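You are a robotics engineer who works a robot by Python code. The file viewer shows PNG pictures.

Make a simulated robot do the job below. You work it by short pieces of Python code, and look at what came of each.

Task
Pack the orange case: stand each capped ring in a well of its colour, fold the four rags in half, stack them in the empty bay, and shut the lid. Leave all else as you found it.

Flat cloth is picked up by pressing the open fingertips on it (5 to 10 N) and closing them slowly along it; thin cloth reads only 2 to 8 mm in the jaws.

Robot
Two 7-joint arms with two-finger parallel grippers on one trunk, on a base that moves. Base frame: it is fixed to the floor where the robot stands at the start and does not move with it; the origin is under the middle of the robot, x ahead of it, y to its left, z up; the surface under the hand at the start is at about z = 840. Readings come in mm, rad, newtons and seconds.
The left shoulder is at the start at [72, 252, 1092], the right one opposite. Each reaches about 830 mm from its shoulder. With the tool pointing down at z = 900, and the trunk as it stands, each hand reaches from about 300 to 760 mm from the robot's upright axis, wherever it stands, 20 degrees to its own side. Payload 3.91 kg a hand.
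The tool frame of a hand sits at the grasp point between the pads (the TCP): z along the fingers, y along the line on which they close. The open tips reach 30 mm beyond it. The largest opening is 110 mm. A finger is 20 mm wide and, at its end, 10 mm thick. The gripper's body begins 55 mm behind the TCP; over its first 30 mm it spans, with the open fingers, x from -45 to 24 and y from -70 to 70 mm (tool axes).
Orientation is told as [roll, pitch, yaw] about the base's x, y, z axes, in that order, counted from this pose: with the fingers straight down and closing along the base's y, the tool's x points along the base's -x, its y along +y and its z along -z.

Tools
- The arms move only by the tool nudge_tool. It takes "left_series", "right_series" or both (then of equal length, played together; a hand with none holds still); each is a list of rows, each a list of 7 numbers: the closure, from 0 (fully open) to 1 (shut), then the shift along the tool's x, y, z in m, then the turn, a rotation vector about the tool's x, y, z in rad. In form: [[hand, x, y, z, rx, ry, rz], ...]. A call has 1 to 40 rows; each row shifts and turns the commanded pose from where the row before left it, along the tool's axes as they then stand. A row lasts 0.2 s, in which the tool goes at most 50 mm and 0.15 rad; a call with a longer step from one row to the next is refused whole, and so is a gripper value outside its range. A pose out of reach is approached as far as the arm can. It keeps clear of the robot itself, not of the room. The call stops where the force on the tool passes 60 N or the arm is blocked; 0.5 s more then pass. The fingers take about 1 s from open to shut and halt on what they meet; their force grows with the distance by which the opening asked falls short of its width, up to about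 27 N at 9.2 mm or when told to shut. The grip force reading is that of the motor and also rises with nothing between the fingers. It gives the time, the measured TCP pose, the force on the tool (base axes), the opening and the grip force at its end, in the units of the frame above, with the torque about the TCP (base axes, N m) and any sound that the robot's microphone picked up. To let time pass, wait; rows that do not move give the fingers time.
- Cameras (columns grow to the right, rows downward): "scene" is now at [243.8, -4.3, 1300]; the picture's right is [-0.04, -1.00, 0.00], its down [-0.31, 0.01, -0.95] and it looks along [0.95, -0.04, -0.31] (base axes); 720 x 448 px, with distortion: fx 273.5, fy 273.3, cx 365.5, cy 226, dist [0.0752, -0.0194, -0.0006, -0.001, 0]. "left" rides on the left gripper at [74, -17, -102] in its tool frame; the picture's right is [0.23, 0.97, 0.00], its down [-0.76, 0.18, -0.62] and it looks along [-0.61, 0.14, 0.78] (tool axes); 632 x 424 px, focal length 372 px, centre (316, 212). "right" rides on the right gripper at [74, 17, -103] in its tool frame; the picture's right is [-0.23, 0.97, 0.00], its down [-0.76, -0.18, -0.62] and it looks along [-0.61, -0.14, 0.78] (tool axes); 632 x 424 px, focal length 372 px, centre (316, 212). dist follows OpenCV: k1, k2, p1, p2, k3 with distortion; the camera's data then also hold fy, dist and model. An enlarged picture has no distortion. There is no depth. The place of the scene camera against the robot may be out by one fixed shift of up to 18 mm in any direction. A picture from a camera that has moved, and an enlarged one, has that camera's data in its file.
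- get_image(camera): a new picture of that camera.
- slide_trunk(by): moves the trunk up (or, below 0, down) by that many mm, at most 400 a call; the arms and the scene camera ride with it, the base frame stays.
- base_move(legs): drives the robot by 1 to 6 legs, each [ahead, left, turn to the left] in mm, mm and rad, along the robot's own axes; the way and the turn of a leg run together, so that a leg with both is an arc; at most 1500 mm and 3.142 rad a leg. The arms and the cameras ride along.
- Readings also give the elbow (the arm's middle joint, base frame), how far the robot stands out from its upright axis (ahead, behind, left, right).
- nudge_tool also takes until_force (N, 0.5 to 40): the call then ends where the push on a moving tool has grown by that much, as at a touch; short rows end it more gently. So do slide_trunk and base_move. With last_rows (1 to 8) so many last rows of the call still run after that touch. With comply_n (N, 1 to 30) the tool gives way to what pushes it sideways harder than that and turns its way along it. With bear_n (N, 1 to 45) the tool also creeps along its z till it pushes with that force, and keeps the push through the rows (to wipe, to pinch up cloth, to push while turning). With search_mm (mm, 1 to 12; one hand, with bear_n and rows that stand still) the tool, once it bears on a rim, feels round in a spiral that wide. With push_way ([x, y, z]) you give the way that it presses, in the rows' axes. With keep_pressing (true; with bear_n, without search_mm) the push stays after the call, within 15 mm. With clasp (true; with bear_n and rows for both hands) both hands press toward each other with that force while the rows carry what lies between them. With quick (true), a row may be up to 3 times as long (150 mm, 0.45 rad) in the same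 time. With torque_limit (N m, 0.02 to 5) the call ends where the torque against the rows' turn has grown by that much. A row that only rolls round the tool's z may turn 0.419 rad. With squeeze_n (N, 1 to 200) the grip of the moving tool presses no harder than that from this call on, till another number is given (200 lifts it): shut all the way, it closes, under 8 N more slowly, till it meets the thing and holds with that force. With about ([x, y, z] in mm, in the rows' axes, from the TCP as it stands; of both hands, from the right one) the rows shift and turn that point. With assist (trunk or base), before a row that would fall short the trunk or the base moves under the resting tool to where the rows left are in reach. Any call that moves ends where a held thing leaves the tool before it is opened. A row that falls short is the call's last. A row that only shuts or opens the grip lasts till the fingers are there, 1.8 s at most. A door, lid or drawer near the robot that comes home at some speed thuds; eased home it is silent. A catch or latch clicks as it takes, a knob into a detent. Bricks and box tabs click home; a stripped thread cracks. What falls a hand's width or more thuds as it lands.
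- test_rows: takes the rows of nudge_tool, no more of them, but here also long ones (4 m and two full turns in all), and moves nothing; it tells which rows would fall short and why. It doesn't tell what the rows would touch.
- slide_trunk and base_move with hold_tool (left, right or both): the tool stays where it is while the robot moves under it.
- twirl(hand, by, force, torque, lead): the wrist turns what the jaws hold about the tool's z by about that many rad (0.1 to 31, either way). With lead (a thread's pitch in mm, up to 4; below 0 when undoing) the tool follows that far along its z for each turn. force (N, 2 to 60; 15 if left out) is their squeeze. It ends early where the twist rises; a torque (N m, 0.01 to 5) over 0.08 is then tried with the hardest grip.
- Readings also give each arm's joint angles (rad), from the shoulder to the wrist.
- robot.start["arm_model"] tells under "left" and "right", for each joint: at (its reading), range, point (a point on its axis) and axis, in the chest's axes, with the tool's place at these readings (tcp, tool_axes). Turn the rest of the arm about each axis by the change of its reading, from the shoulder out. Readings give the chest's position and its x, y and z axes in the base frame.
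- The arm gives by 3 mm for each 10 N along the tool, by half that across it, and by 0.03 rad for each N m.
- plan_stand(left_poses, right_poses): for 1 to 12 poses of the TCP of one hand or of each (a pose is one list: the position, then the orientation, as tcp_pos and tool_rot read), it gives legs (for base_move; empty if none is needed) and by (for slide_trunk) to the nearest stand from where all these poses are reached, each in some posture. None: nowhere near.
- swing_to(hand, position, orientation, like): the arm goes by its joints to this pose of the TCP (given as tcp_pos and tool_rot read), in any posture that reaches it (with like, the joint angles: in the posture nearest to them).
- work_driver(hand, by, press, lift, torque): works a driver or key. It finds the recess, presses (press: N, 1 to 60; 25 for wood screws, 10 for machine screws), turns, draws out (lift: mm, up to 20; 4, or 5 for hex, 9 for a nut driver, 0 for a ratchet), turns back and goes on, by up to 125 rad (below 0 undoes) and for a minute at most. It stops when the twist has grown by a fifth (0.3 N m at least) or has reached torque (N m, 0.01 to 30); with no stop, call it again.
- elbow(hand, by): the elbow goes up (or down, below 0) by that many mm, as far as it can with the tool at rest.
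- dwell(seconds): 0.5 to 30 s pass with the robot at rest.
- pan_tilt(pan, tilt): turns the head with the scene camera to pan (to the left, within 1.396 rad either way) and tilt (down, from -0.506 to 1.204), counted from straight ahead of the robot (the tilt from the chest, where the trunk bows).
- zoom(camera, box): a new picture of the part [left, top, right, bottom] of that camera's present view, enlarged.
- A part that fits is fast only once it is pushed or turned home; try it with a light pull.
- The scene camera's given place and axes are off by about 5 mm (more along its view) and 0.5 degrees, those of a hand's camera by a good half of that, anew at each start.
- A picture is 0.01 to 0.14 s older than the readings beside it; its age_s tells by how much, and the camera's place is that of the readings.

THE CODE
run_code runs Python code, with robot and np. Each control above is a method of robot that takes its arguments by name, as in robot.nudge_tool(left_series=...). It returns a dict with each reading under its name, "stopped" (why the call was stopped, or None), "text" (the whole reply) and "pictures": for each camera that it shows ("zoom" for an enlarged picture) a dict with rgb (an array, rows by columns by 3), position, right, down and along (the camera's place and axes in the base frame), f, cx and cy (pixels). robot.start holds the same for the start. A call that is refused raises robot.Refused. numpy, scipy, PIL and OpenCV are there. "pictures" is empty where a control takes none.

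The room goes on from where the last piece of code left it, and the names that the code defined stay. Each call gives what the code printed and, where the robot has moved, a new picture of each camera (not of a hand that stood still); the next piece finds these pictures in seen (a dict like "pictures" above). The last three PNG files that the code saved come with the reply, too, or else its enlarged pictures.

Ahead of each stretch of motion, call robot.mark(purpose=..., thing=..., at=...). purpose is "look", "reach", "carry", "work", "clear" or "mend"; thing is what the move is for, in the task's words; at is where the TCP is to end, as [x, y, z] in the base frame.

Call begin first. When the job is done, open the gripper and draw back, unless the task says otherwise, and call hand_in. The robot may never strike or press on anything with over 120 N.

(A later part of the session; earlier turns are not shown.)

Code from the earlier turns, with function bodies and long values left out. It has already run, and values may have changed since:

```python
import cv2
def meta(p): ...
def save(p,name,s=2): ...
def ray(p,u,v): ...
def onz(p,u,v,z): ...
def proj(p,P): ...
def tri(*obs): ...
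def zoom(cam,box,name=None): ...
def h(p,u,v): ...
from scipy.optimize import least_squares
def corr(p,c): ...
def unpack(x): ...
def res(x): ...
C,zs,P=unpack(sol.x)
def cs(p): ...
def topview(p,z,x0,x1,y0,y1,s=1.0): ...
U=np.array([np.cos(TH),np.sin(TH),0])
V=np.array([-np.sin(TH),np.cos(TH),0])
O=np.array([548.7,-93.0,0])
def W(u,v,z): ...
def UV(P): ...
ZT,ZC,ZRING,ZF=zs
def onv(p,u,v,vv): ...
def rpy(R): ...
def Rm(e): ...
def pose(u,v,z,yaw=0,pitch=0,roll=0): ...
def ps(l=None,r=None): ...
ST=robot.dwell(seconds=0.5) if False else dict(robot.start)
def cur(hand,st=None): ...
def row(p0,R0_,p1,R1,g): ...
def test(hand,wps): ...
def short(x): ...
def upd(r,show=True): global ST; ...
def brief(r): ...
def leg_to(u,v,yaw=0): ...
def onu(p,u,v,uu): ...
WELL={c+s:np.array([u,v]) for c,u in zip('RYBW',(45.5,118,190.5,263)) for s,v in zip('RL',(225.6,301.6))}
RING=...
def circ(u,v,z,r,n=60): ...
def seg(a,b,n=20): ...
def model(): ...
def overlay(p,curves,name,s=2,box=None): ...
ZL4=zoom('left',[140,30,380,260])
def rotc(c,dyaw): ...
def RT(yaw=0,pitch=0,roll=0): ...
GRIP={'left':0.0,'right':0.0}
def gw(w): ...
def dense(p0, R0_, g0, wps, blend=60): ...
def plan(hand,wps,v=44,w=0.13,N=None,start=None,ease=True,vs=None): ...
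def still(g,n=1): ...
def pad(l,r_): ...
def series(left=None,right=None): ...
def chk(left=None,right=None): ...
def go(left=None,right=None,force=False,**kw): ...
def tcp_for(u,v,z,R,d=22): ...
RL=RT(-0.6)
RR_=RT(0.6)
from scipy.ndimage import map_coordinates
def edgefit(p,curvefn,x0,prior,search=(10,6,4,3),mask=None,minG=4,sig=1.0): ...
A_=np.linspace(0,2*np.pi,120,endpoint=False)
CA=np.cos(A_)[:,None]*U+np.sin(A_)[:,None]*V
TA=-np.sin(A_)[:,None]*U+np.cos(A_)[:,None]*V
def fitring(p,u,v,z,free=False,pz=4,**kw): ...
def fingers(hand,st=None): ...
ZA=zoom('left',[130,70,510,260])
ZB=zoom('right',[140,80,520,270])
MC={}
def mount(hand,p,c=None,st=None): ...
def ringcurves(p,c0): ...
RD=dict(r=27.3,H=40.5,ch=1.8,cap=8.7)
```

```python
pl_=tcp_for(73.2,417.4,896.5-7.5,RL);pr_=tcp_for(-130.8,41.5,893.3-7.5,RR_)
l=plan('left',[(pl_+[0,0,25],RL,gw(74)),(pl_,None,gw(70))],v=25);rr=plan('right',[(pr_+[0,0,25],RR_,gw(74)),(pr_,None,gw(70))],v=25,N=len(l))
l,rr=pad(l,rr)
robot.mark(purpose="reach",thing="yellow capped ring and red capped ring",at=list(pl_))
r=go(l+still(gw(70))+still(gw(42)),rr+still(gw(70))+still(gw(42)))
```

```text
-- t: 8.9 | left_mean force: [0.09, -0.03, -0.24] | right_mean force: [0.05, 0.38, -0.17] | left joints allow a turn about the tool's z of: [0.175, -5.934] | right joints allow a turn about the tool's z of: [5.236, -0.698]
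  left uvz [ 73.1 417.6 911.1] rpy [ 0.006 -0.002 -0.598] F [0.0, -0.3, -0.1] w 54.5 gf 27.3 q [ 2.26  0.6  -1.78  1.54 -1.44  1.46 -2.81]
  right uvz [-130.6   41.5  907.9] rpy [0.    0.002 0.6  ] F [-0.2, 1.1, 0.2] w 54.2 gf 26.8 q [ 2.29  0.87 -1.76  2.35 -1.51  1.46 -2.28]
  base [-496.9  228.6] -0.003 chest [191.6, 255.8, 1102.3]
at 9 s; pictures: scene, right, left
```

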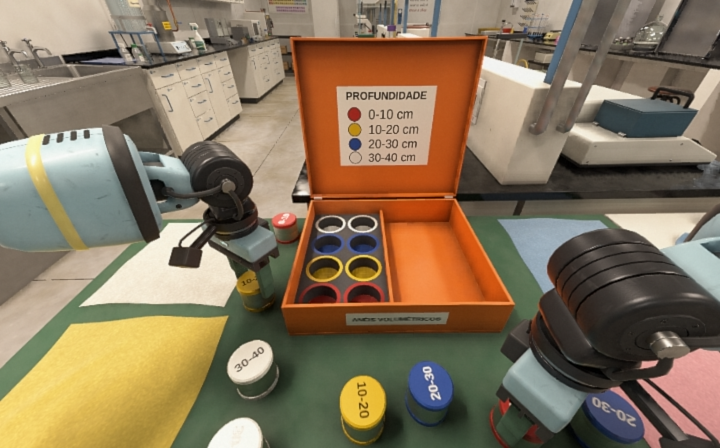

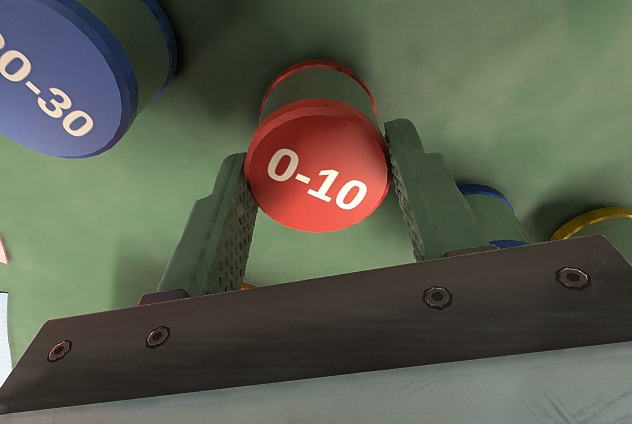

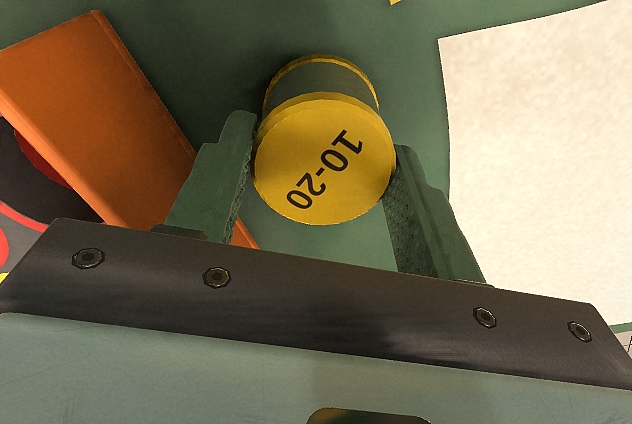

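```python
for hand,u,v,z in(('left',73,417.5,897),('right',-130.8,41.5,893.5)):
    p=mount(hand,seen[hand]);x,i=fitring(p,u,v,z);print(x,i['n'],i['inl'],i['med'])
RD['r']=27.5
OFF={'left':np.array([-3.5,-3.5,4.]),'right':np.array([0,-1,1.])}
HR=51.4
def carry(hand,well,R,hov=12,N=None,via=None):
    p0,R0_=cur(hand);o=OFF[hand]
    pe=tcp_for(WELL[well][0]+o[0],WELL[well][1]+o[1],ZF+hov+HR-7.5+o[2],R)
    zc=pe[2]+(945-ZF-hov)
    a=np.r_[p0[:2],zc];b=np.r_[pe[:2],zc]
    wps=[(a,R0_,None,28)]+([(np.r_[via[:2],zc],None,None,80)] if via is not None else [])+[(b,R,None,28),(pe,None,None)]
    return plan(hand,wps,v=40,N=N),pe
l,pe=carry('left','YL',RT(-0.72))
print(len(l),chk(l))
robot.mark(purpose="carry",thing="yellow capped ring to a yellow well",at=list(pe))
r=go(l)
```

```text
[ 73.2561 418.0205 898.0593] 138 119 0.24
[-131.1088   41.0812  893.9864] 143 133 0.24
8 every row is in reach
-- t: 11.1 | left joints allow a turn about the tool's z of: [0.0, -6.109]
  left uvz [115.4 297.8 959.2] rpy [-0.003 -0.002 -0.72 ] F [-0.1, 0.2, -3.0] w 54.2 gf 26.8 q [ 2.29  0.22 -1.73  1.13 -1.35  1.54 -2.96]
  right uvz [-130.4   41.2  907.8] rpy [-0.002  0.002  0.598] F [-0.5, 0.0, 0.1] w 54.2 gf 27.1 q [ 2.29  0.87 -1.76  2.35 -1.51  1.46 -2.28]
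  base [-496.9  228.6] -0.003 chest [191.7, 255.7, 1102.3]
at 11 s; pictures: scene, left
```

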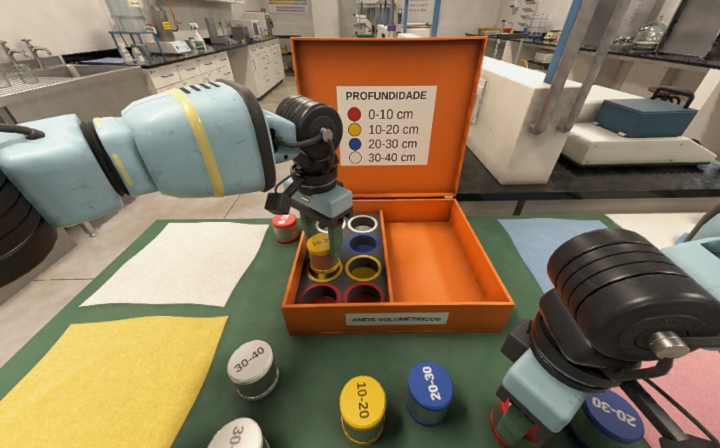

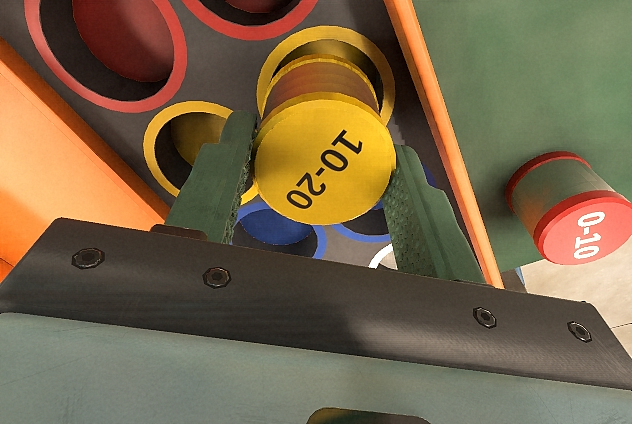

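```python
def hullmask(m,p,pts,grow=4):
    uv=cv2.convexHull(proj(p,pts).astype(np.float32)).astype(np.int32);cv2.fillConvexPoly(m,uv,0);cv2.polylines(m,[uv],True,0,2*grow)
def handmask(hand,p,rings=()):
    m=np.ones(p['rgb'].shape[:2],np.uint8);P0,R=cur(hand);w=ST[hand+'_grip_width']/2
    for s in(1,-1):
        hullmask(m,p,np.array([P0+R@[a,s*(w+b),c] for a in(-10,10) for b,c in((0,30),(10,30),(15,5),(0,-55),(17,-55))]))
    poly=[(0,205),(60,210),(632,310),(632,424),(0,424)] if hand=='left' else [(0,320),(600,228),(632,228),(632,424),(0,424)]
    cv2.fillPoly(m,[np.array(poly,np.int32)],0)
    for (u,v,z) in rings: hullmask(m,p,np.r_[circ(u,v,z,28),circ(u,v,z-HR,28)])
    return m.astype(bool)
FILLED=[]
def wellfit(hand,p,ringpos,o0):
    m=handmask(hand,p,[ringpos]+[(WELL[k][0]+o0[0],WELL[k][1]+o0[1],897+o0[2]) for k in FILLED])
    Ws=np.array(list(WELL.values()));c0=np.array(ringpos[:2])
    def fn(x):
        Rz=np.array([[np.cos(x[3]),-np.sin(x[3])],[np.sin(x[3]),np.cos(x[3])]]);cc=(Ws-c0)@Rz.T+c0+x[:2]
        P=np.concatenate([W(a,b,ZF+x[2])+r*CA for a,b in cc for r in(29.5+x[4],35.5+x[5])])
        # hidden behind the walls?
        d=p['position']-P;t=(ZC+2+x[2]-P[:,2])/d[:,2];Q=P+d*t[:,None]-O;qu,qv=Q@U-x[0],Q@V-x[1]
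        return P,np.tile(TA,(16,1)),(qu>8)&(qv<342)
    return edgefit(p,fn,[*o0,0,0,0],np.array([8,8,8,.01,.3,.3]),search=(6,4,3,3),mask=m)
def ringtop(hand):
    P0,R=cur(hand);return UV(P0+22*R[:,2])+[0,0,8.5]
def measure(hand,well,pic=None,show=True):
    p=mount(hand,pic or seen[hand]);x,i=fitring(p,*ringtop(hand),search=(8,5,3,3))
    best=None
    for du in(0,-3,3):
        for dv in(0,-3,3):
            y,j=wellfit(hand,p,x,OFF[hand]+[du,dv,0])
            if best is None or j['inl']>best[1]['inl']: best=(y,j)
    y,j=best
    d=np.r_[WELL[well]+y[:2]-x[:2],ZF+y[2]-(x[2]-HR)]
    print('ring',x.round(1),(x-ringtop(hand)).round(1),i['n'],i['inl'],'wells',y.round(3),j['n'],j['inl'],j['med'],'=> move',d.round(1))
    if show: overlay(p,[i['P'],j['P']],'fit.png')
    return d,y
d,y=measure('left','YL')
```

```text
ring [115.8 298.  945. ] [ 0.4  0.3 -0.7] 131 110 wells [-2.003 -1.185  2.505 -0.    -0.225 -0.233] 531 525 0.25 => move [  0.2   2.4 -14.9]
at 11 s; pictures: fit.png
```

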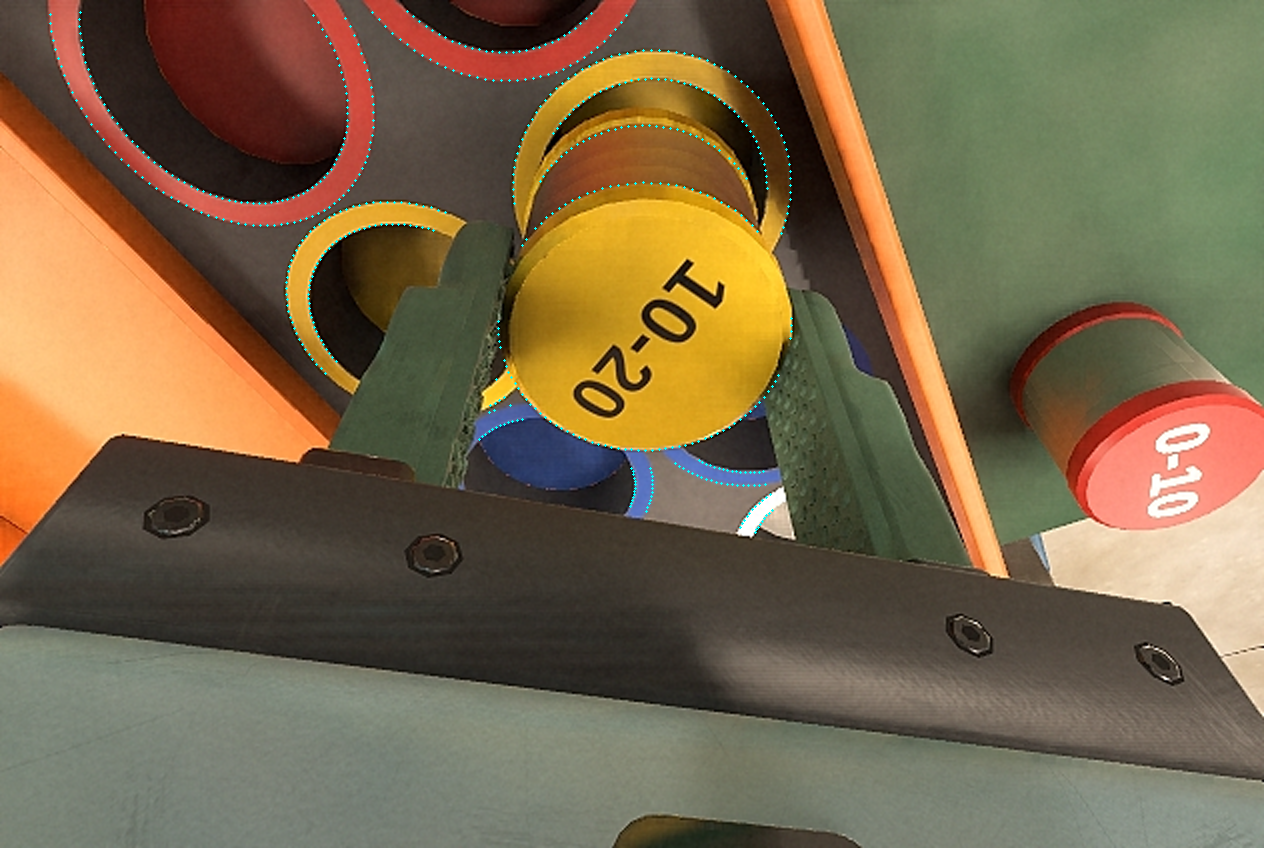

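```python
def insert(hand,d,depth=33,uf=5):
    p0,R=cur(hand);lat=d[0]*U+d[1]*V
    a=p0+lat+[0,0,d[2]*0.4];b=p0+lat+[0,0,d[2]-depth]
    rows=plan(hand,[(a,R,None,0),(b,R,None)],v=4.8,ease=False)
    r=go(**{hand:rows},until_force=uf)
    print('went in by',round(p0[2]+d[2]-cur(hand)[0][2],1));return r
robot.mark(purpose="carry",thing="yellow capped ring into the yellow well",at=list(cur('left')[0]+[0,0,d[2]-30]))
r=insert('left',d)
```

```text
-- t: 13.8 | left joints allow a turn about the tool's z of: [0.0, -6.109] | stopped in row 11 (left hand): the force on the tool changed by as much as was asked; the commanded pose now lies on the row's line, as far along as the tool got
  left uvz [115.5 300.3 919.6] rpy [-0.004 -0.002 -0.719] F [0.2, 0.4, -2.0] w 54.2 gf 27.4 q [ 2.23  0.23 -1.74  1.15 -1.4   1.49 -2.94]
  right uvz [-130.5   41.3  907.9] rpy [-0.002  0.002  0.6  ] F [-0.8, 0.1, 0.0] w 54.2 gf 27.4 q [ 2.29  0.87 -1.76  2.35 -1.51  1.46 -2.28]
  base [-496.9  228.6] -0.003 chest [191.6, 255.7, 1102.2]
went in by 24.7
at 14 s; pictures: scene, left
```

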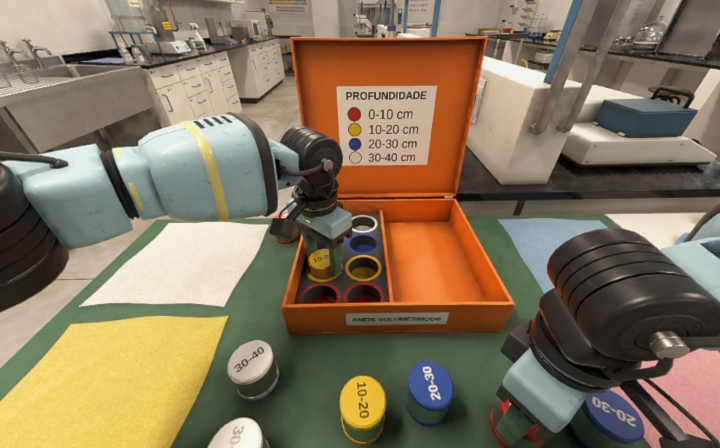

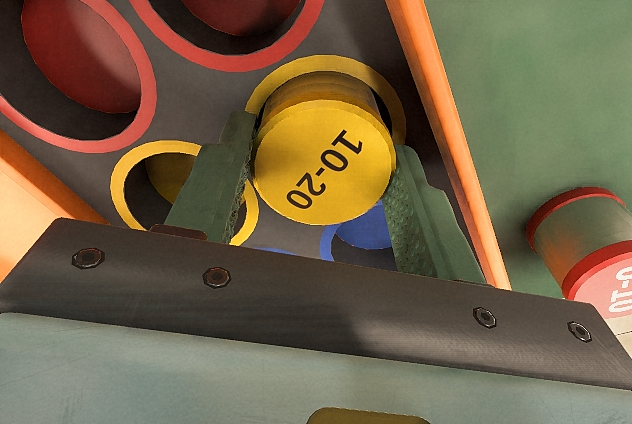

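```python
p=mount('left',seen['left']);o=np.array([-2,-1.2,2.5])
# floor edge of an empty well in the earlier overview picture
q=corr(ZL4,rotc(C['l'],-0.304))
for k in('YR','YL','RR','BR'):
    c0=W(*WELL[k],0);dd=q['position']-c0;dd[2]=0;dd/=np.linalg.norm(dd);f=CA@dd
    x,i=edgefit(q,lambda x:(W(*WELL[k],x[0])+29.3*CA,TA,f<-0.6),[847],np.array([20]),search=(8,5,3));print(k,x,i['inl'],i['n'])
# ring height from the free-standing red ring
x,i=fitring(p,261.3-2,407.6-1,896,search=(12,6,4,3));print(x,i['inl'],i['n'])
z=zoom('scene',[210,330,300,410]);q=corr(z,rotc(C['s'],-0.304))
overlay(q,[circ(*RING['W2'],zz,27.5) for zz in(ZT,ZT+2,ZRING-1.8)],'a.png')
z=zoom('scene',[280,225,370,305],'b.png')
```

```text
YR [847.5907] 35 35
YL [847.7404] 35 35
RR [846.4887] 35 35
BR [848.8493] 36 36
[256.7166 409.3924 895.2451] 21 48
at 14 s; pictures: a.png, b.png
```

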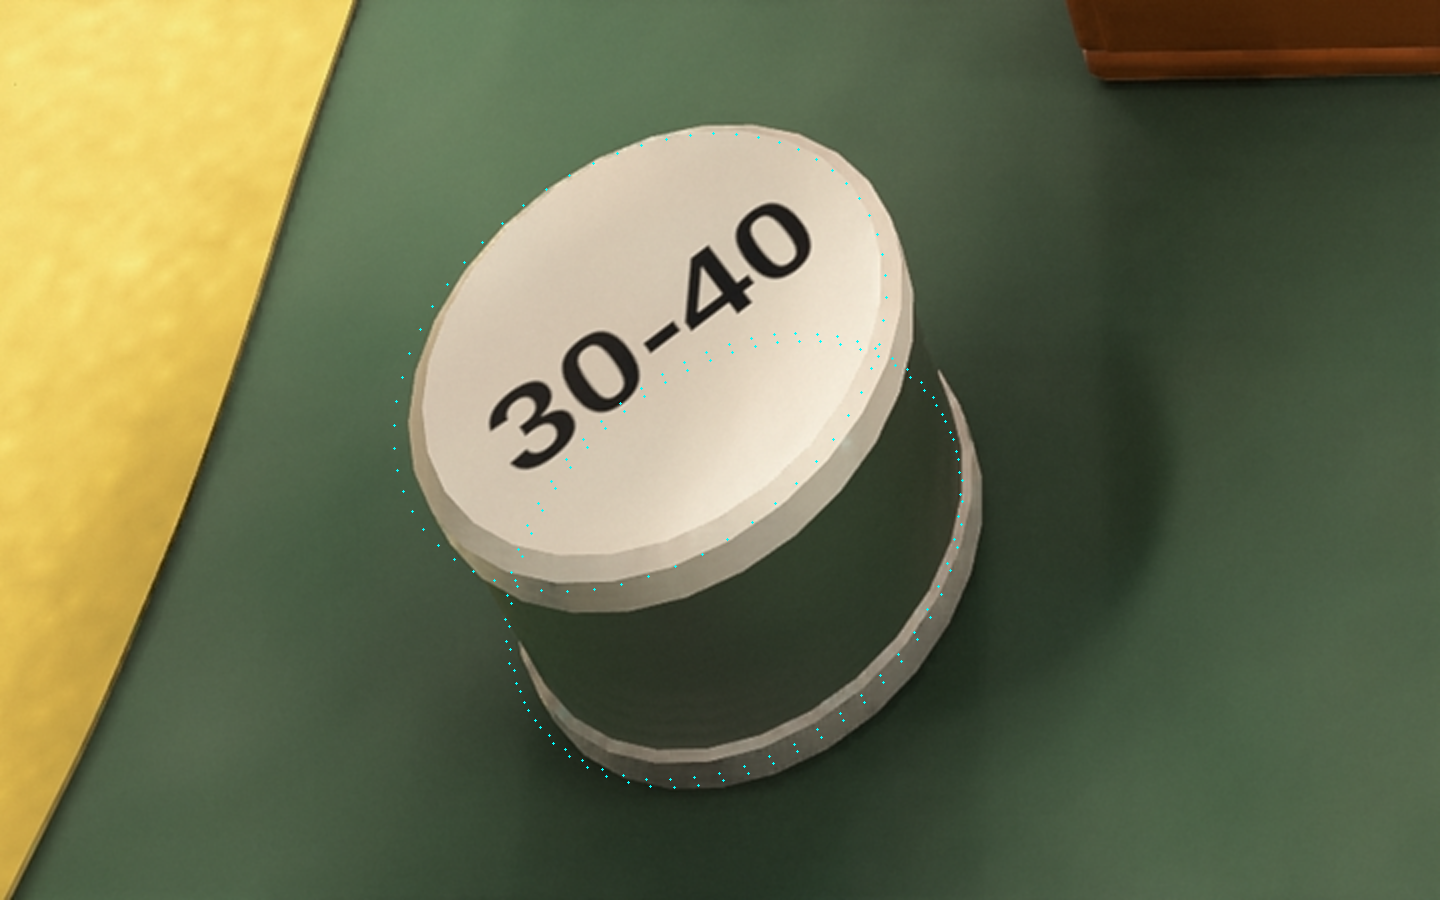

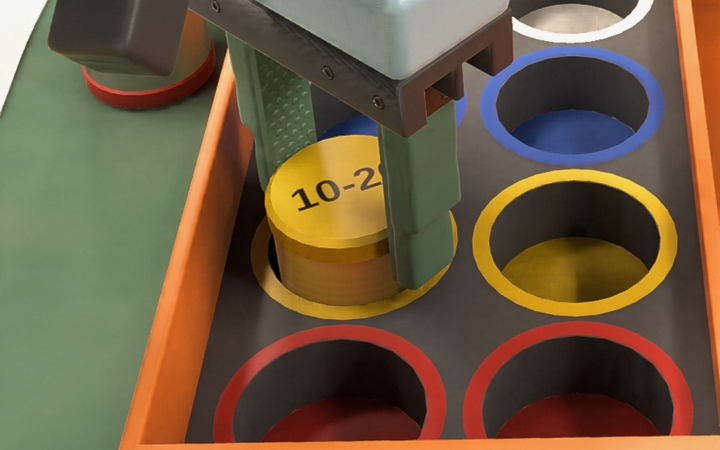

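```python
FILLED.append('YL');HR=54.0;OFF['left']=np.array([-2,-1.2,2.5])
def release(hand,wps,wopen=61,up=48,**kw):
    p0,R=cur(hand);g=gw(wopen)
    rows=plan(hand,[(p0+[0,0,up],R,g,14)]+wps,start=(p0,R,g),vs=[30]+[44]*len(wps),**kw)
    return still(g,2)+rows
p0,R=cur('left')
l=release('left',[(p0+[0,0,80],None,gw(66),30),(W(-100,345,1005),RT(-0.5),gw(78))])
rr,pe=carry('right','RR',RT(0.78),N=14)
rr=still(GRIP['right'],3)+rr
print(len(l),len(rr),chk(l,rr))
robot.mark(purpose="carry",thing="red capped ring to a red well",at=list(pe))
r=go(l,rr)
d,y=measure('right','RR')
```

```text
11 17 every row is in reach
-- t: 17.9 | left joints allow a turn about the tool's z of: [0.873, -5.236] | right joints allow a turn about the tool's z of: [6.109, -0.175]
  left uvz [ -99.8  344.2 1004.6] rpy [ 0.002  0.003 -0.502] F [0.3, 0.1, -0.1] w 77.0 gf 0.0 q [ 2.48  0.61 -1.66  2.12 -1.23  1.53 -2.16]
  right uvz [ 46.5 224.6 957.6] rpy [ 0.001 -0.002  0.776] F [0.0, -0.1, -2.3] w 54.2 gf 26.9 q [ 2.28  0.16 -1.66  1.35 -1.38  1.54 -2.74]
  base [-496.9  228.6] -0.003 chest [192.0, 255.8, 1103.0]
numpy/_core/fromnumeric.py:3860: RuntimeWarning: Mean of empty slice.
  return _methods._mean(a, axis=axis, dtype=dtype,
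numpy/_core/_methods.py:144: RuntimeWarning: invalid value encountered in scalar divide
  ret = ret.dtype.type(ret / rcount)
ring [ 46.5 224.6 944.1] [0. 0. 0.] 0 0 wells [ 0. -1.  1.  0.  0.  0.] 0 0 nan => move [ -1.    0.  -12.8]
at 18 s; pictures: scene, right, left, fit.png
```

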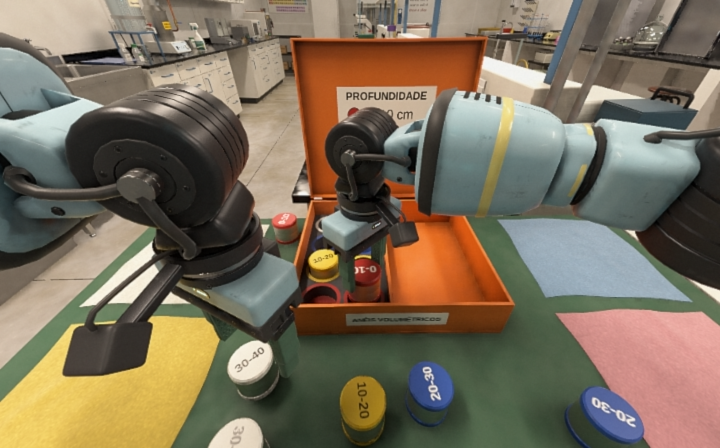

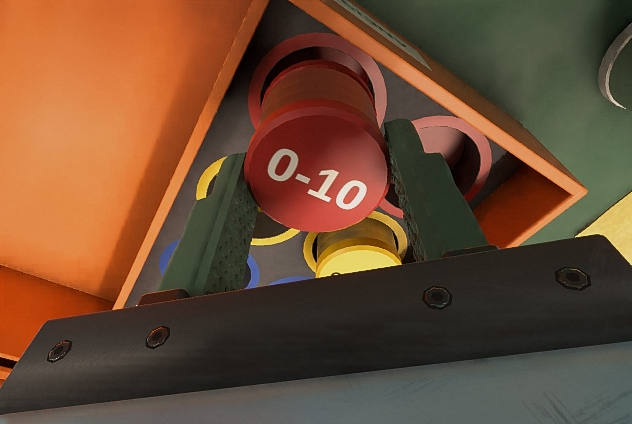

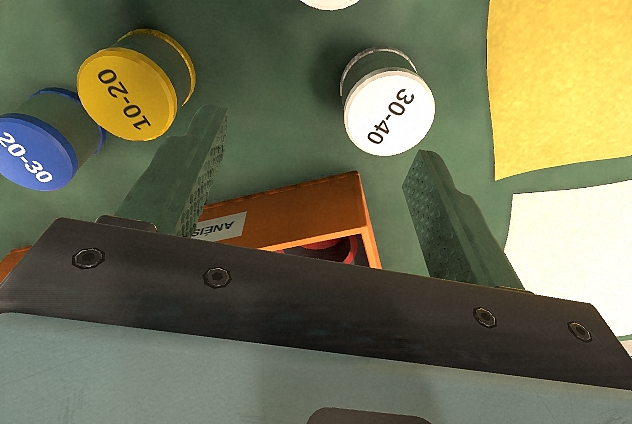

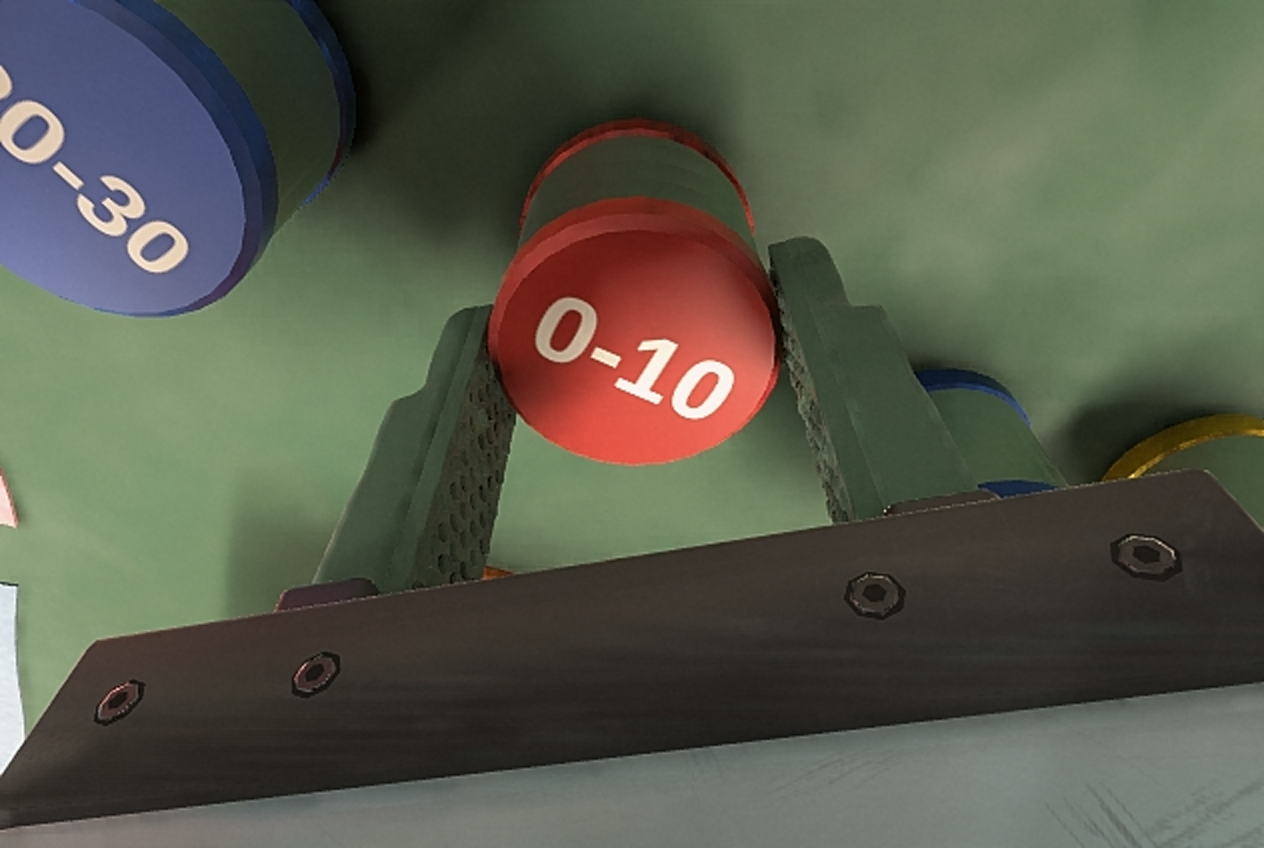

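```python
def img(cam): return robot.get_image(camera=cam)['pictures'][cam]
d,y=measure('right','RR',img('right'))
```

```text
ring [ 46.7 224.  943.1] [ 0.2 -0.6 -1. ] 108 96 wells [ 1.755 -1.536 -0.984 -0.007 -0.131 -0.209] 247 238 0.27 => move [  0.6   0.  -13.9]
at 18 s; pictures: fit.png
```

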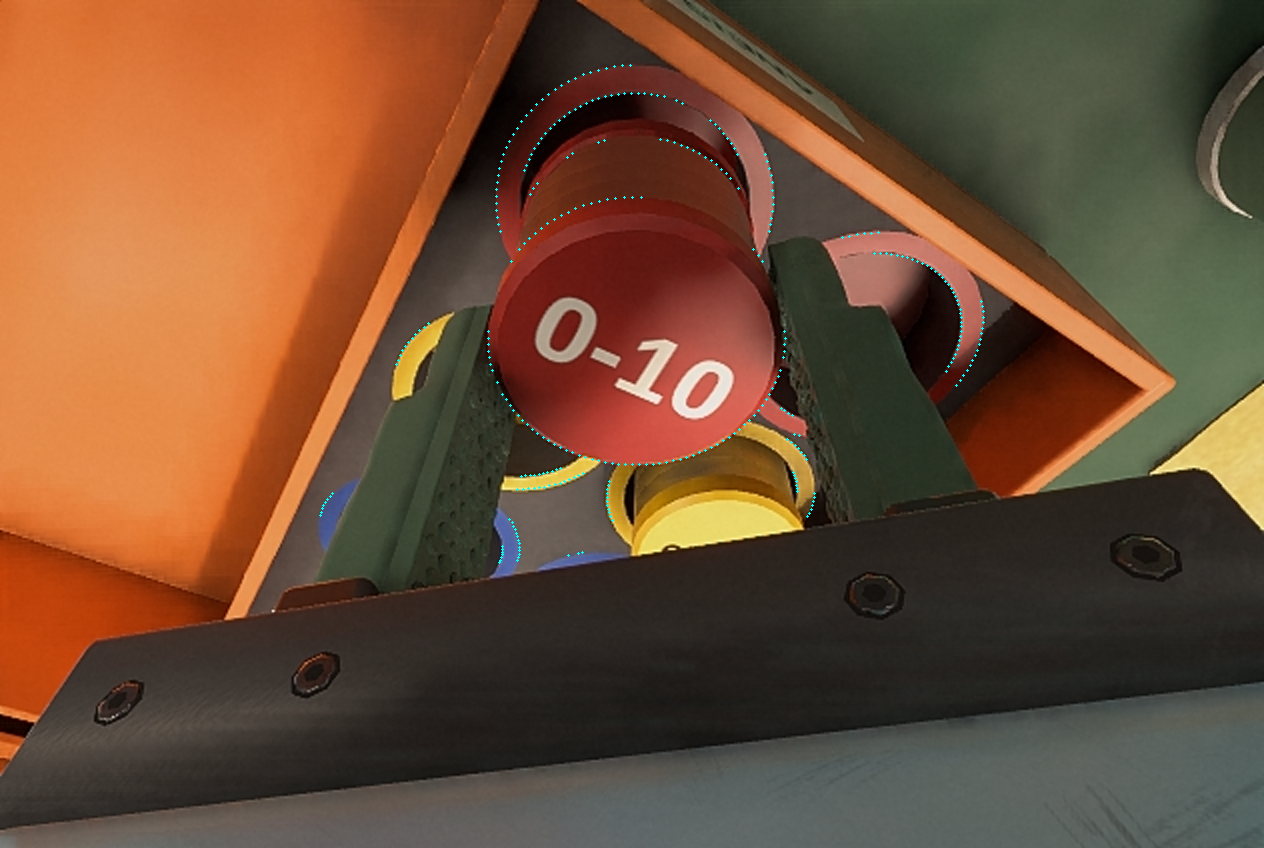

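```python
OFF['right']=np.array([1.5,-1.5,-1.])
robot.mark(purpose="carry",thing="red capped ring into the red well",at=list(cur('right')[0]+[0,0,d[2]-28]))
r=insert('right',d)
def tpath(hand,ps_):
    p,R=cur(hand);rows=[]
    for P_,R1 in ps_: rows.append(row(p,R,P_,R1,0.5));p,R=P_,R1
    return rows
def trial(hand,ring,Rp,well,Rw,other=None):
    a=tcp_for(*RING[ring],887,Rp);b=tcp_for(*WELL[well],894,Rw);up=np.array([0,0,100])
    rows=tpath(hand,[(a+up,Rp),(a,Rp),(a+up,Rp),(b+up,Rw),(b,Rw)])
    oh='left' if hand=='right' else 'right';orow=tpath(oh,[(W(-100,560,1010) if oh=='left' else W(-100,-120,1010),RT(0))])
    return chk(**{hand:still(.5)+rows,oh:orow})
print(trial('left','Y1',RT(-0.3),'YR',RT(-0.72)))
print(trial('right','B2',RT(0.6,-0.3),'BR',RT(0.6,-0.3)))
print(trial('left','B1',RT(-0.7,-0.3),'BL',RT(-0.7,-0.3)))
```

```text
-- t: 20.6 | right joints allow a turn about the tool's z of: [6.109, -0.175] | stopped in row 10 (right hand): the force on the tool changed by as much as was asked; the commanded pose now lies on the row's line, as far along as the tool got
  left uvz [-100.1  344.1 1004.7] rpy [ 0.002  0.003 -0.502] F [0.0, -0.2, -0.1] w 77.0 gf 0.2 q [ 2.48  0.61 -1.66  2.12 -1.23  1.53 -2.16]
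  right uvz [ 46.5 224.7 916.8] rpy [ 0.001 -0.002  0.776] F [-0.1, -0.1, -2.0] w 54.2 gf 27.2 q [ 2.23  0.16 -1.72  1.37 -1.42  1.47 -2.74]
  base [-496.9  228.6] -0.003 chest [191.7, 255.7, 1102.5]
went in by 26.9
every row is in reach
every row is in reach
left hand would fall short: row 5, 6 (row 5: joint 7 at its end (1 is at the shoulder); short by 17.0 mm and 0.0 rad; another posture of the arm reaches the last pose; with assist the robot looks for a place from which the rows are in reach)
at 21 s; pictures: scene, right
```

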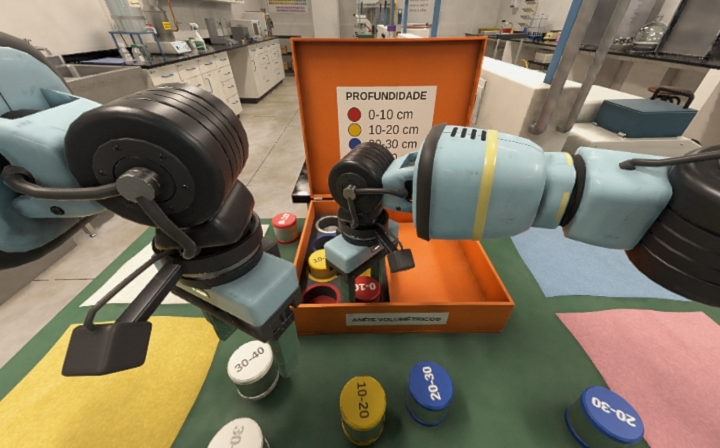

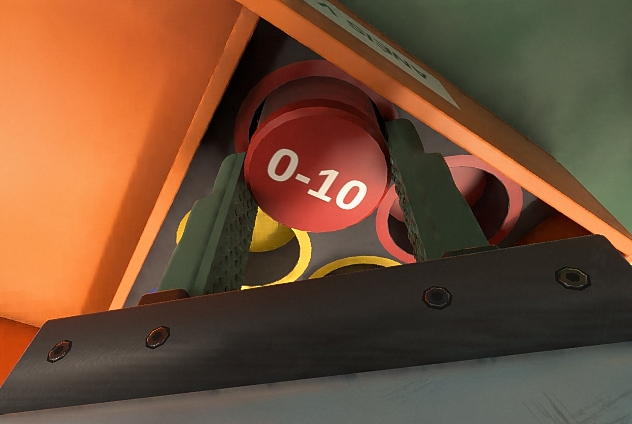

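```python
FILLED.append('RR')
ZR=894.5
def hoverpos(hand,ring,R,up=50,o=None):
    o=OFF[hand] if o is None else o
    return tcp_for(RING[ring][0]+o[0],RING[ring][1]+o[1],ZR+o[2]-7.5+up,R)
RL=RT(-0.55);RR_=RT(0.6,-0.3)
p0,R=cur('right');pr_=hoverpos('right','B2',RR_);pl_=hoverpos('left','Y1',RL)
rr=release('right',[(p0+[0,0,80],None,gw(66),30),(np.r_[pr_[:2],1000],RR_,gw(78),40),(pr_,None,None)])
l=still(GRIP['left'],6)+plan('left',[(np.r_[pl_[:2],995],RL,gw(78),30),(pl_,None,None)],N=len(rr)-6)
print(len(l),len(rr))
robot.mark(purpose="reach",thing="second yellow capped ring and a blue capped ring",at=list(pl_))
r=go(l,rr)
def locate(hand,ring,show=None):
    p=mount(hand,img(hand));o=OFF[hand];best=None
    for du,dv in((0,0),(3,0),(-3,0),(0,3),(0,-3)):
        x,i=fitring(p,RING[ring][0]+o[0]+du,RING[ring][1]+o[1]+dv,ZR+o[2],search=(7,5,3,3),pz=3)
        if best is None or i['inl']>best[1]['inl']: best=(x,i)
    x,i=best;print(ring,x.round(1),(x-[*RING[ring],ZR]).round(1),i['n'],i['inl'],i['med'])
    if show: overlay(p,[i['P']],show,s=1)
    return x
xl=locate('left','Y1','a.png');xr=locate('right','B2','b.png')
```

```text
14 14
-- t: 24.1 | left joints allow a turn about the tool's z of: [1.047, -5.236] | right joints allow a turn about the tool's z of: [5.585, -0.349]
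  left uvz [-120.4  229.8  961.7] rpy [ 0.     0.005 -0.547] F [-0.1, 0.3, 0.1] w 77.0 gf 0.0 q [ 2.42  0.26 -1.69  1.99 -1.3   1.42 -1.99]
  right uvz [-133.8  -59.2  957.2] rpy [ 0.    -0.3    0.605] F [0.0, -0.1, 0.2] w 77.8 gf 0.0 q [ 2.35  1.42 -1.64  2.5  -1.54  1.38 -2.66]
  base [-496.9  228.6] -0.003 chest [191.5, 255.7, 1102.0]
Y1 [-120.2  231.   895.2] [-1.8  0.2  0.7] 143 134 0.23
B2 [-130.5  -52.3  893.1] [-0.   0.8 -1.4] 115 115 0.17
at 24 s; pictures: scene, right, left, a.png, b.png
```

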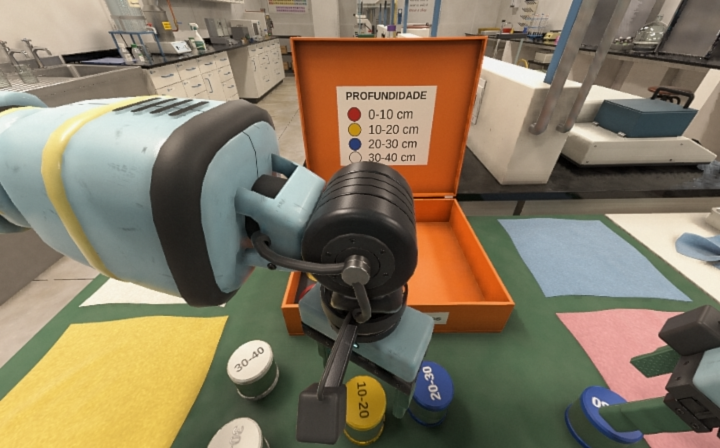

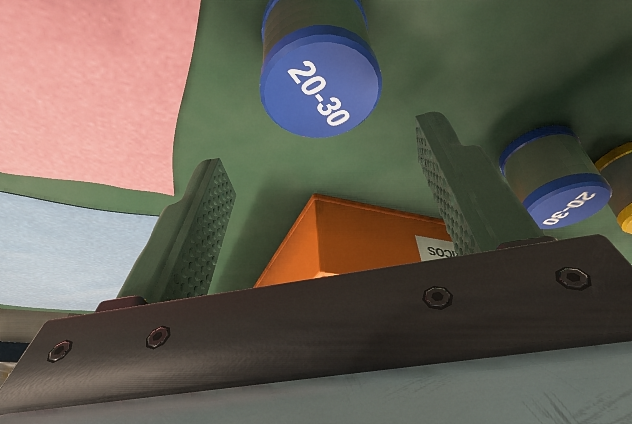

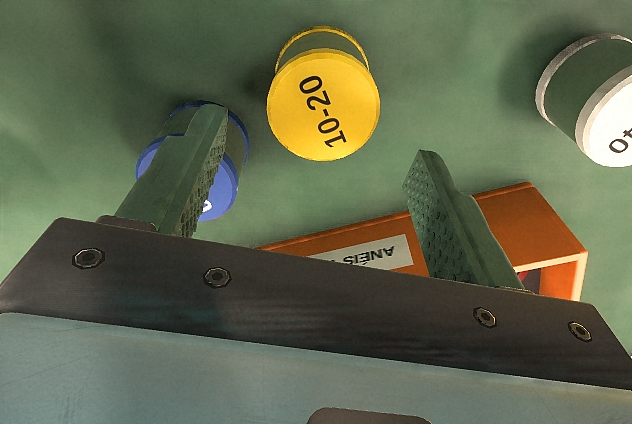

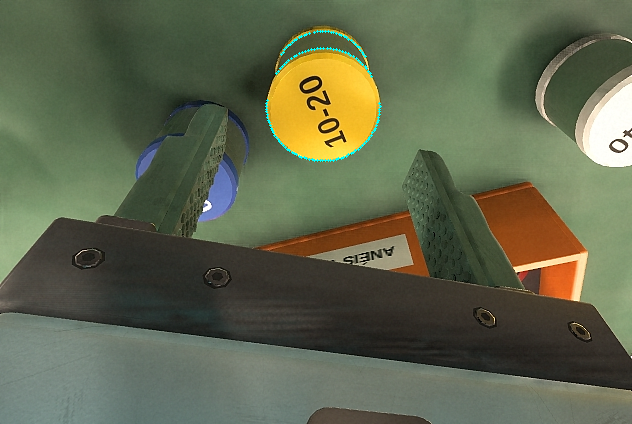

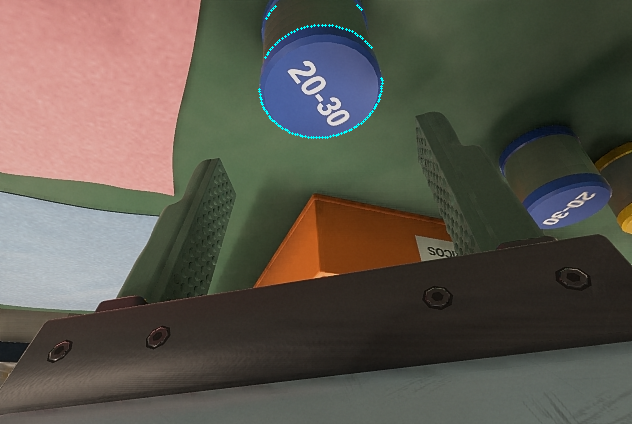

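```python
def pickrows(hand,x,R,N=None):
    pe=tcp_for(x[0],x[1],x[2]-8.5,R)
    return plan(hand,[(pe+[0,0,25],R,gw(74)),(pe,None,gw(70))],v=25,N=N)+still(gw(70))+still(gw(42)),pe
l,pe=pickrows('left',xl,RL,N=4);rr,_=pickrows('right',xr,RR_,N=4)
robot.mark(purpose="reach",thing="second yellow capped ring and a blue capped ring",at=list(pe))
r=go(l,rr)
assert 52<ST['left_grip_width']<57 and 52<ST['right_grip_width']<57
l,pe=carry('left','YR',RT(-0.68))
robot.mark(purpose="carry",thing="second yellow capped ring to a yellow well",at=list(pe))
r=go(l)
d,y=measure('left','YR',img('left'))
```

```text
-- t: 26.1 | left_mean force: [0.18, -0.25, -0.04] | right_mean force: [-0.31, 0.54, 0.75] | left joints allow a turn about the tool's z of: [1.047, -5.411] | right joints allow a turn about the tool's z of: [0.0, 0.0]
  left uvz [-120.1  230.8  908.5] rpy [-0.003 -0.006 -0.552] F [0.3, -0.2, -0.1] w 53.8 gf 27.2 q [ 2.33  0.25 -1.77  2.01 -1.43  1.35 -1.96]
  right uvz [-134.   -55.8  905.8] rpy [ 0.    -0.297  0.596] F [-0.6, 1.2, 1.2] w 54.2 gf 26.8 q [ 2.22  1.41 -1.71  2.51 -1.73  1.28 -2.62]
  base [-496.9  228.6] -0.003 chest [191.6, 255.8, 1102.0]
-- t: 28.6 | left joints allow a turn about the tool's z of: [0.0, -6.109]
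  left uvz [116.4 224.4 959. ] rpy [ 0.    -0.003 -0.682] F [0.2, 0.2, -2.5] w 53.8 gf 26.8 q [ 2.26  0.   -1.69  0.92 -1.37  1.57 -2.91]
  right uvz [-133.8  -56.   905.8] rpy [ 0.    -0.297  0.596] F [-1.0, 0.8, 1.0] w 54.2 gf 27.2 q [ 2.22  1.41 -1.71  2.51 -1.73  1.28 -2.62]
  base [-496.9  228.6] -0.003 chest [191.9, 255.8, 1101.8]
ring [116.8 224.7 946.3] [0.4 0.3 0.8] 133 107 wells [-1.468 -1.247  0.926 -0.002 -0.223 -0.222] 621 607 0.25 => move [ -0.2  -0.3 -15.1]
at 29 s; pictures: scene, right, left, fit.png
```

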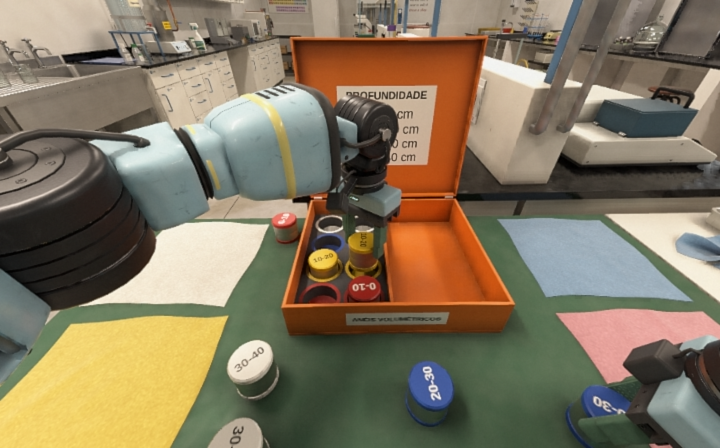

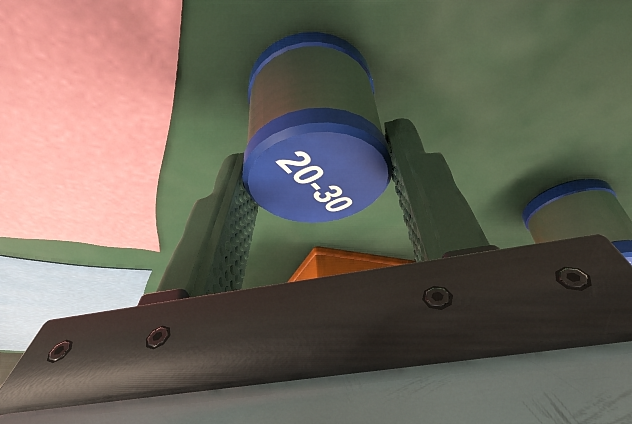

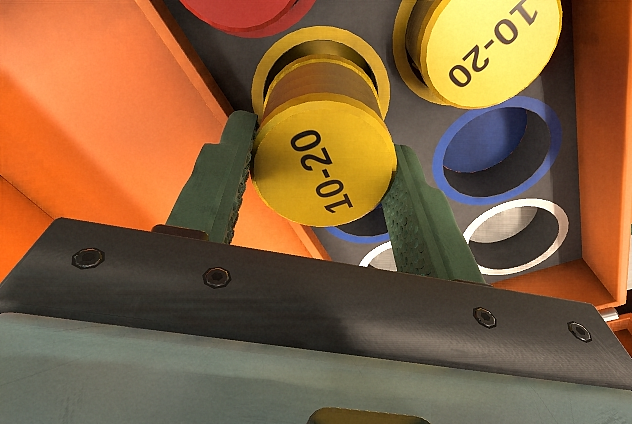

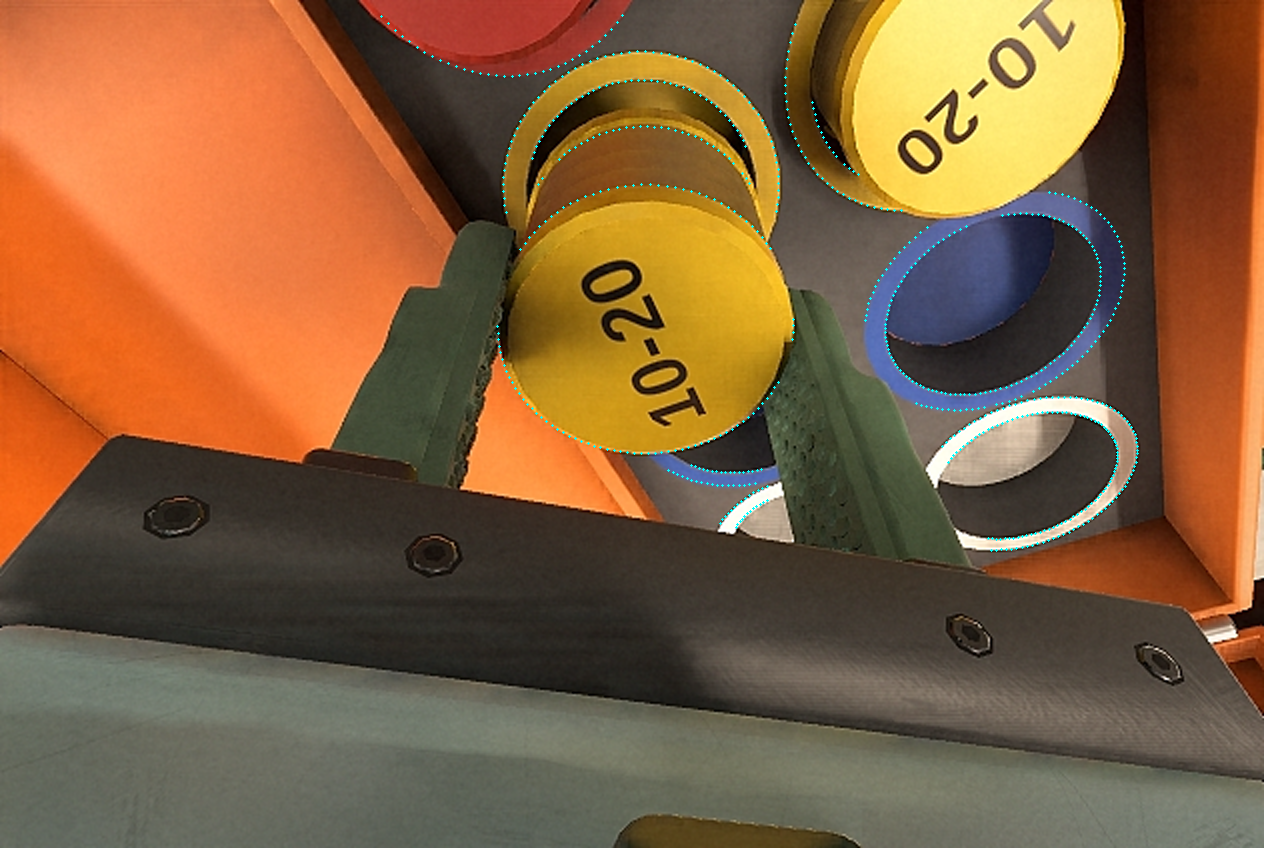

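```python
OFF['left']=np.array([-1.6,-1.0,1.2])
robot.mark(purpose="carry",thing="second yellow capped ring into the yellow well",at=list(cur('left')[0]+[0,0,d[2]-28]))
z0=cur('left')[0][2]+d[2];r=insert('left',d);assert z0-cur('left')[0][2]>24
FILLED.append('YR')
RL=RT(1.0,-0.35)
p0,R=cur('left');pl_=hoverpos('left','W1',RL)
l=release('left',[(p0+[0,0,80],None,gw(66),30),(np.r_[pl_[:2],1000],RL,gw(78),40),(pl_,None,None)],w=0.145)
rr,pe=carry('right','BR',RT(0.6,-0.3),N=len(l)-3)
rr=still(GRIP['right'],4)+rr
print(len(l),len(rr),chk(l,rr))
```

```text
-- t: 31.3 | left joints allow a turn about the tool's z of: [0.0, -6.109] | stopped in row 11 (left hand): the force on the tool changed by as much as was asked; the commanded pose now lies on the row's line, as far along as the tool got
  left uvz [116.2 223.7 918. ] rpy [ 0.    -0.002 -0.682] F [0.0, 0.0, -2.3] w 53.8 gf 26.9 q [ 2.22  0.   -1.74  0.94 -1.38  1.5  -2.9 ]
  right uvz [-133.8  -56.   905.8] rpy [-0.002 -0.297  0.596] F [-0.2, 0.3, 0.4] w 54.2 gf 27.0 q [ 2.22  1.41 -1.71  2.52 -1.73  1.28 -2.62]
  base [-496.9  228.6] -0.003 chest [191.8, 255.7, 1101.6]
went in by 25.9
19 20 every row is in reach
at 31 s; pictures: scene, left
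```

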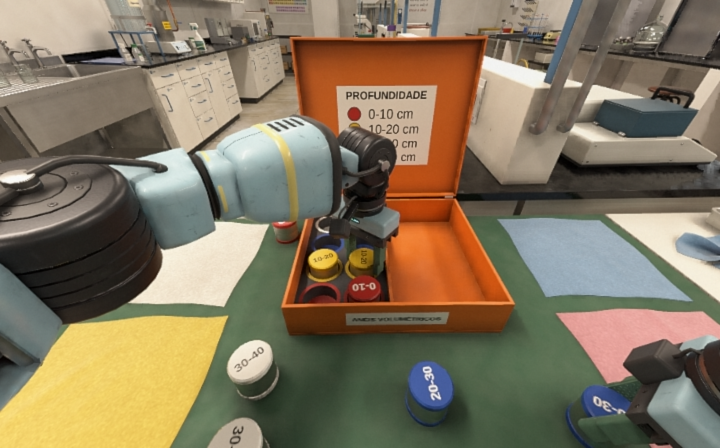

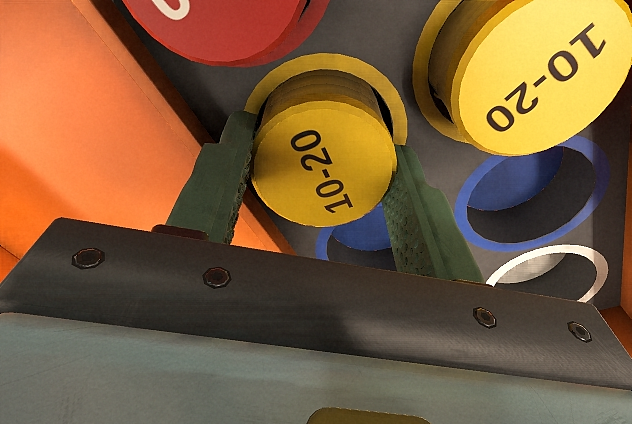

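```python
robot.mark(purpose="carry",thing="blue capped ring to a blue well",at=list(pe))
r=go(l,rr)
xl=locate('left','W1')
d,y=measure('right','BR',img('right'))
```

```text
-- t: 36.1 | left joints allow a turn about the tool's z of: [2.793, -3.316] | right joints allow a turn about the tool's z of: [5.934, 0.0]
  left uvz [-165.8  358.4  959.7] rpy [ 0.002 -0.354  0.997] F [0.2, 0.0, 0.3] w 76.5 gf 0.1 q [ 2.62  0.42 -1.84  2.4  -1.36  1.55 -0.26]
  right uvz [186.1 221.2 954.6] rpy [ 0.002 -0.302  0.598] F [0.0, -0.2, -2.1] w 54.2 gf 27.2 q [ 2.2   0.05 -1.61  0.86 -1.54  1.31 -2.93]
  base [-496.9  228.6] -0.003 chest [192.1, 255.6, 1101.2]
W1 [-159.5  370.6  895.8] [-0.4  4.3  1.3] 113 112 0.25
ring [189.1 222.7 943.4] [-2.4 -2.3  1.3] 127 92 wells [ 3.48  -1.979 -0.676 -0.004 -0.269 -0.245] 303 296 0.27 => move [  4.9   0.9 -13.8]
at 36 s; pictures: scene, right, left, fit.png
```

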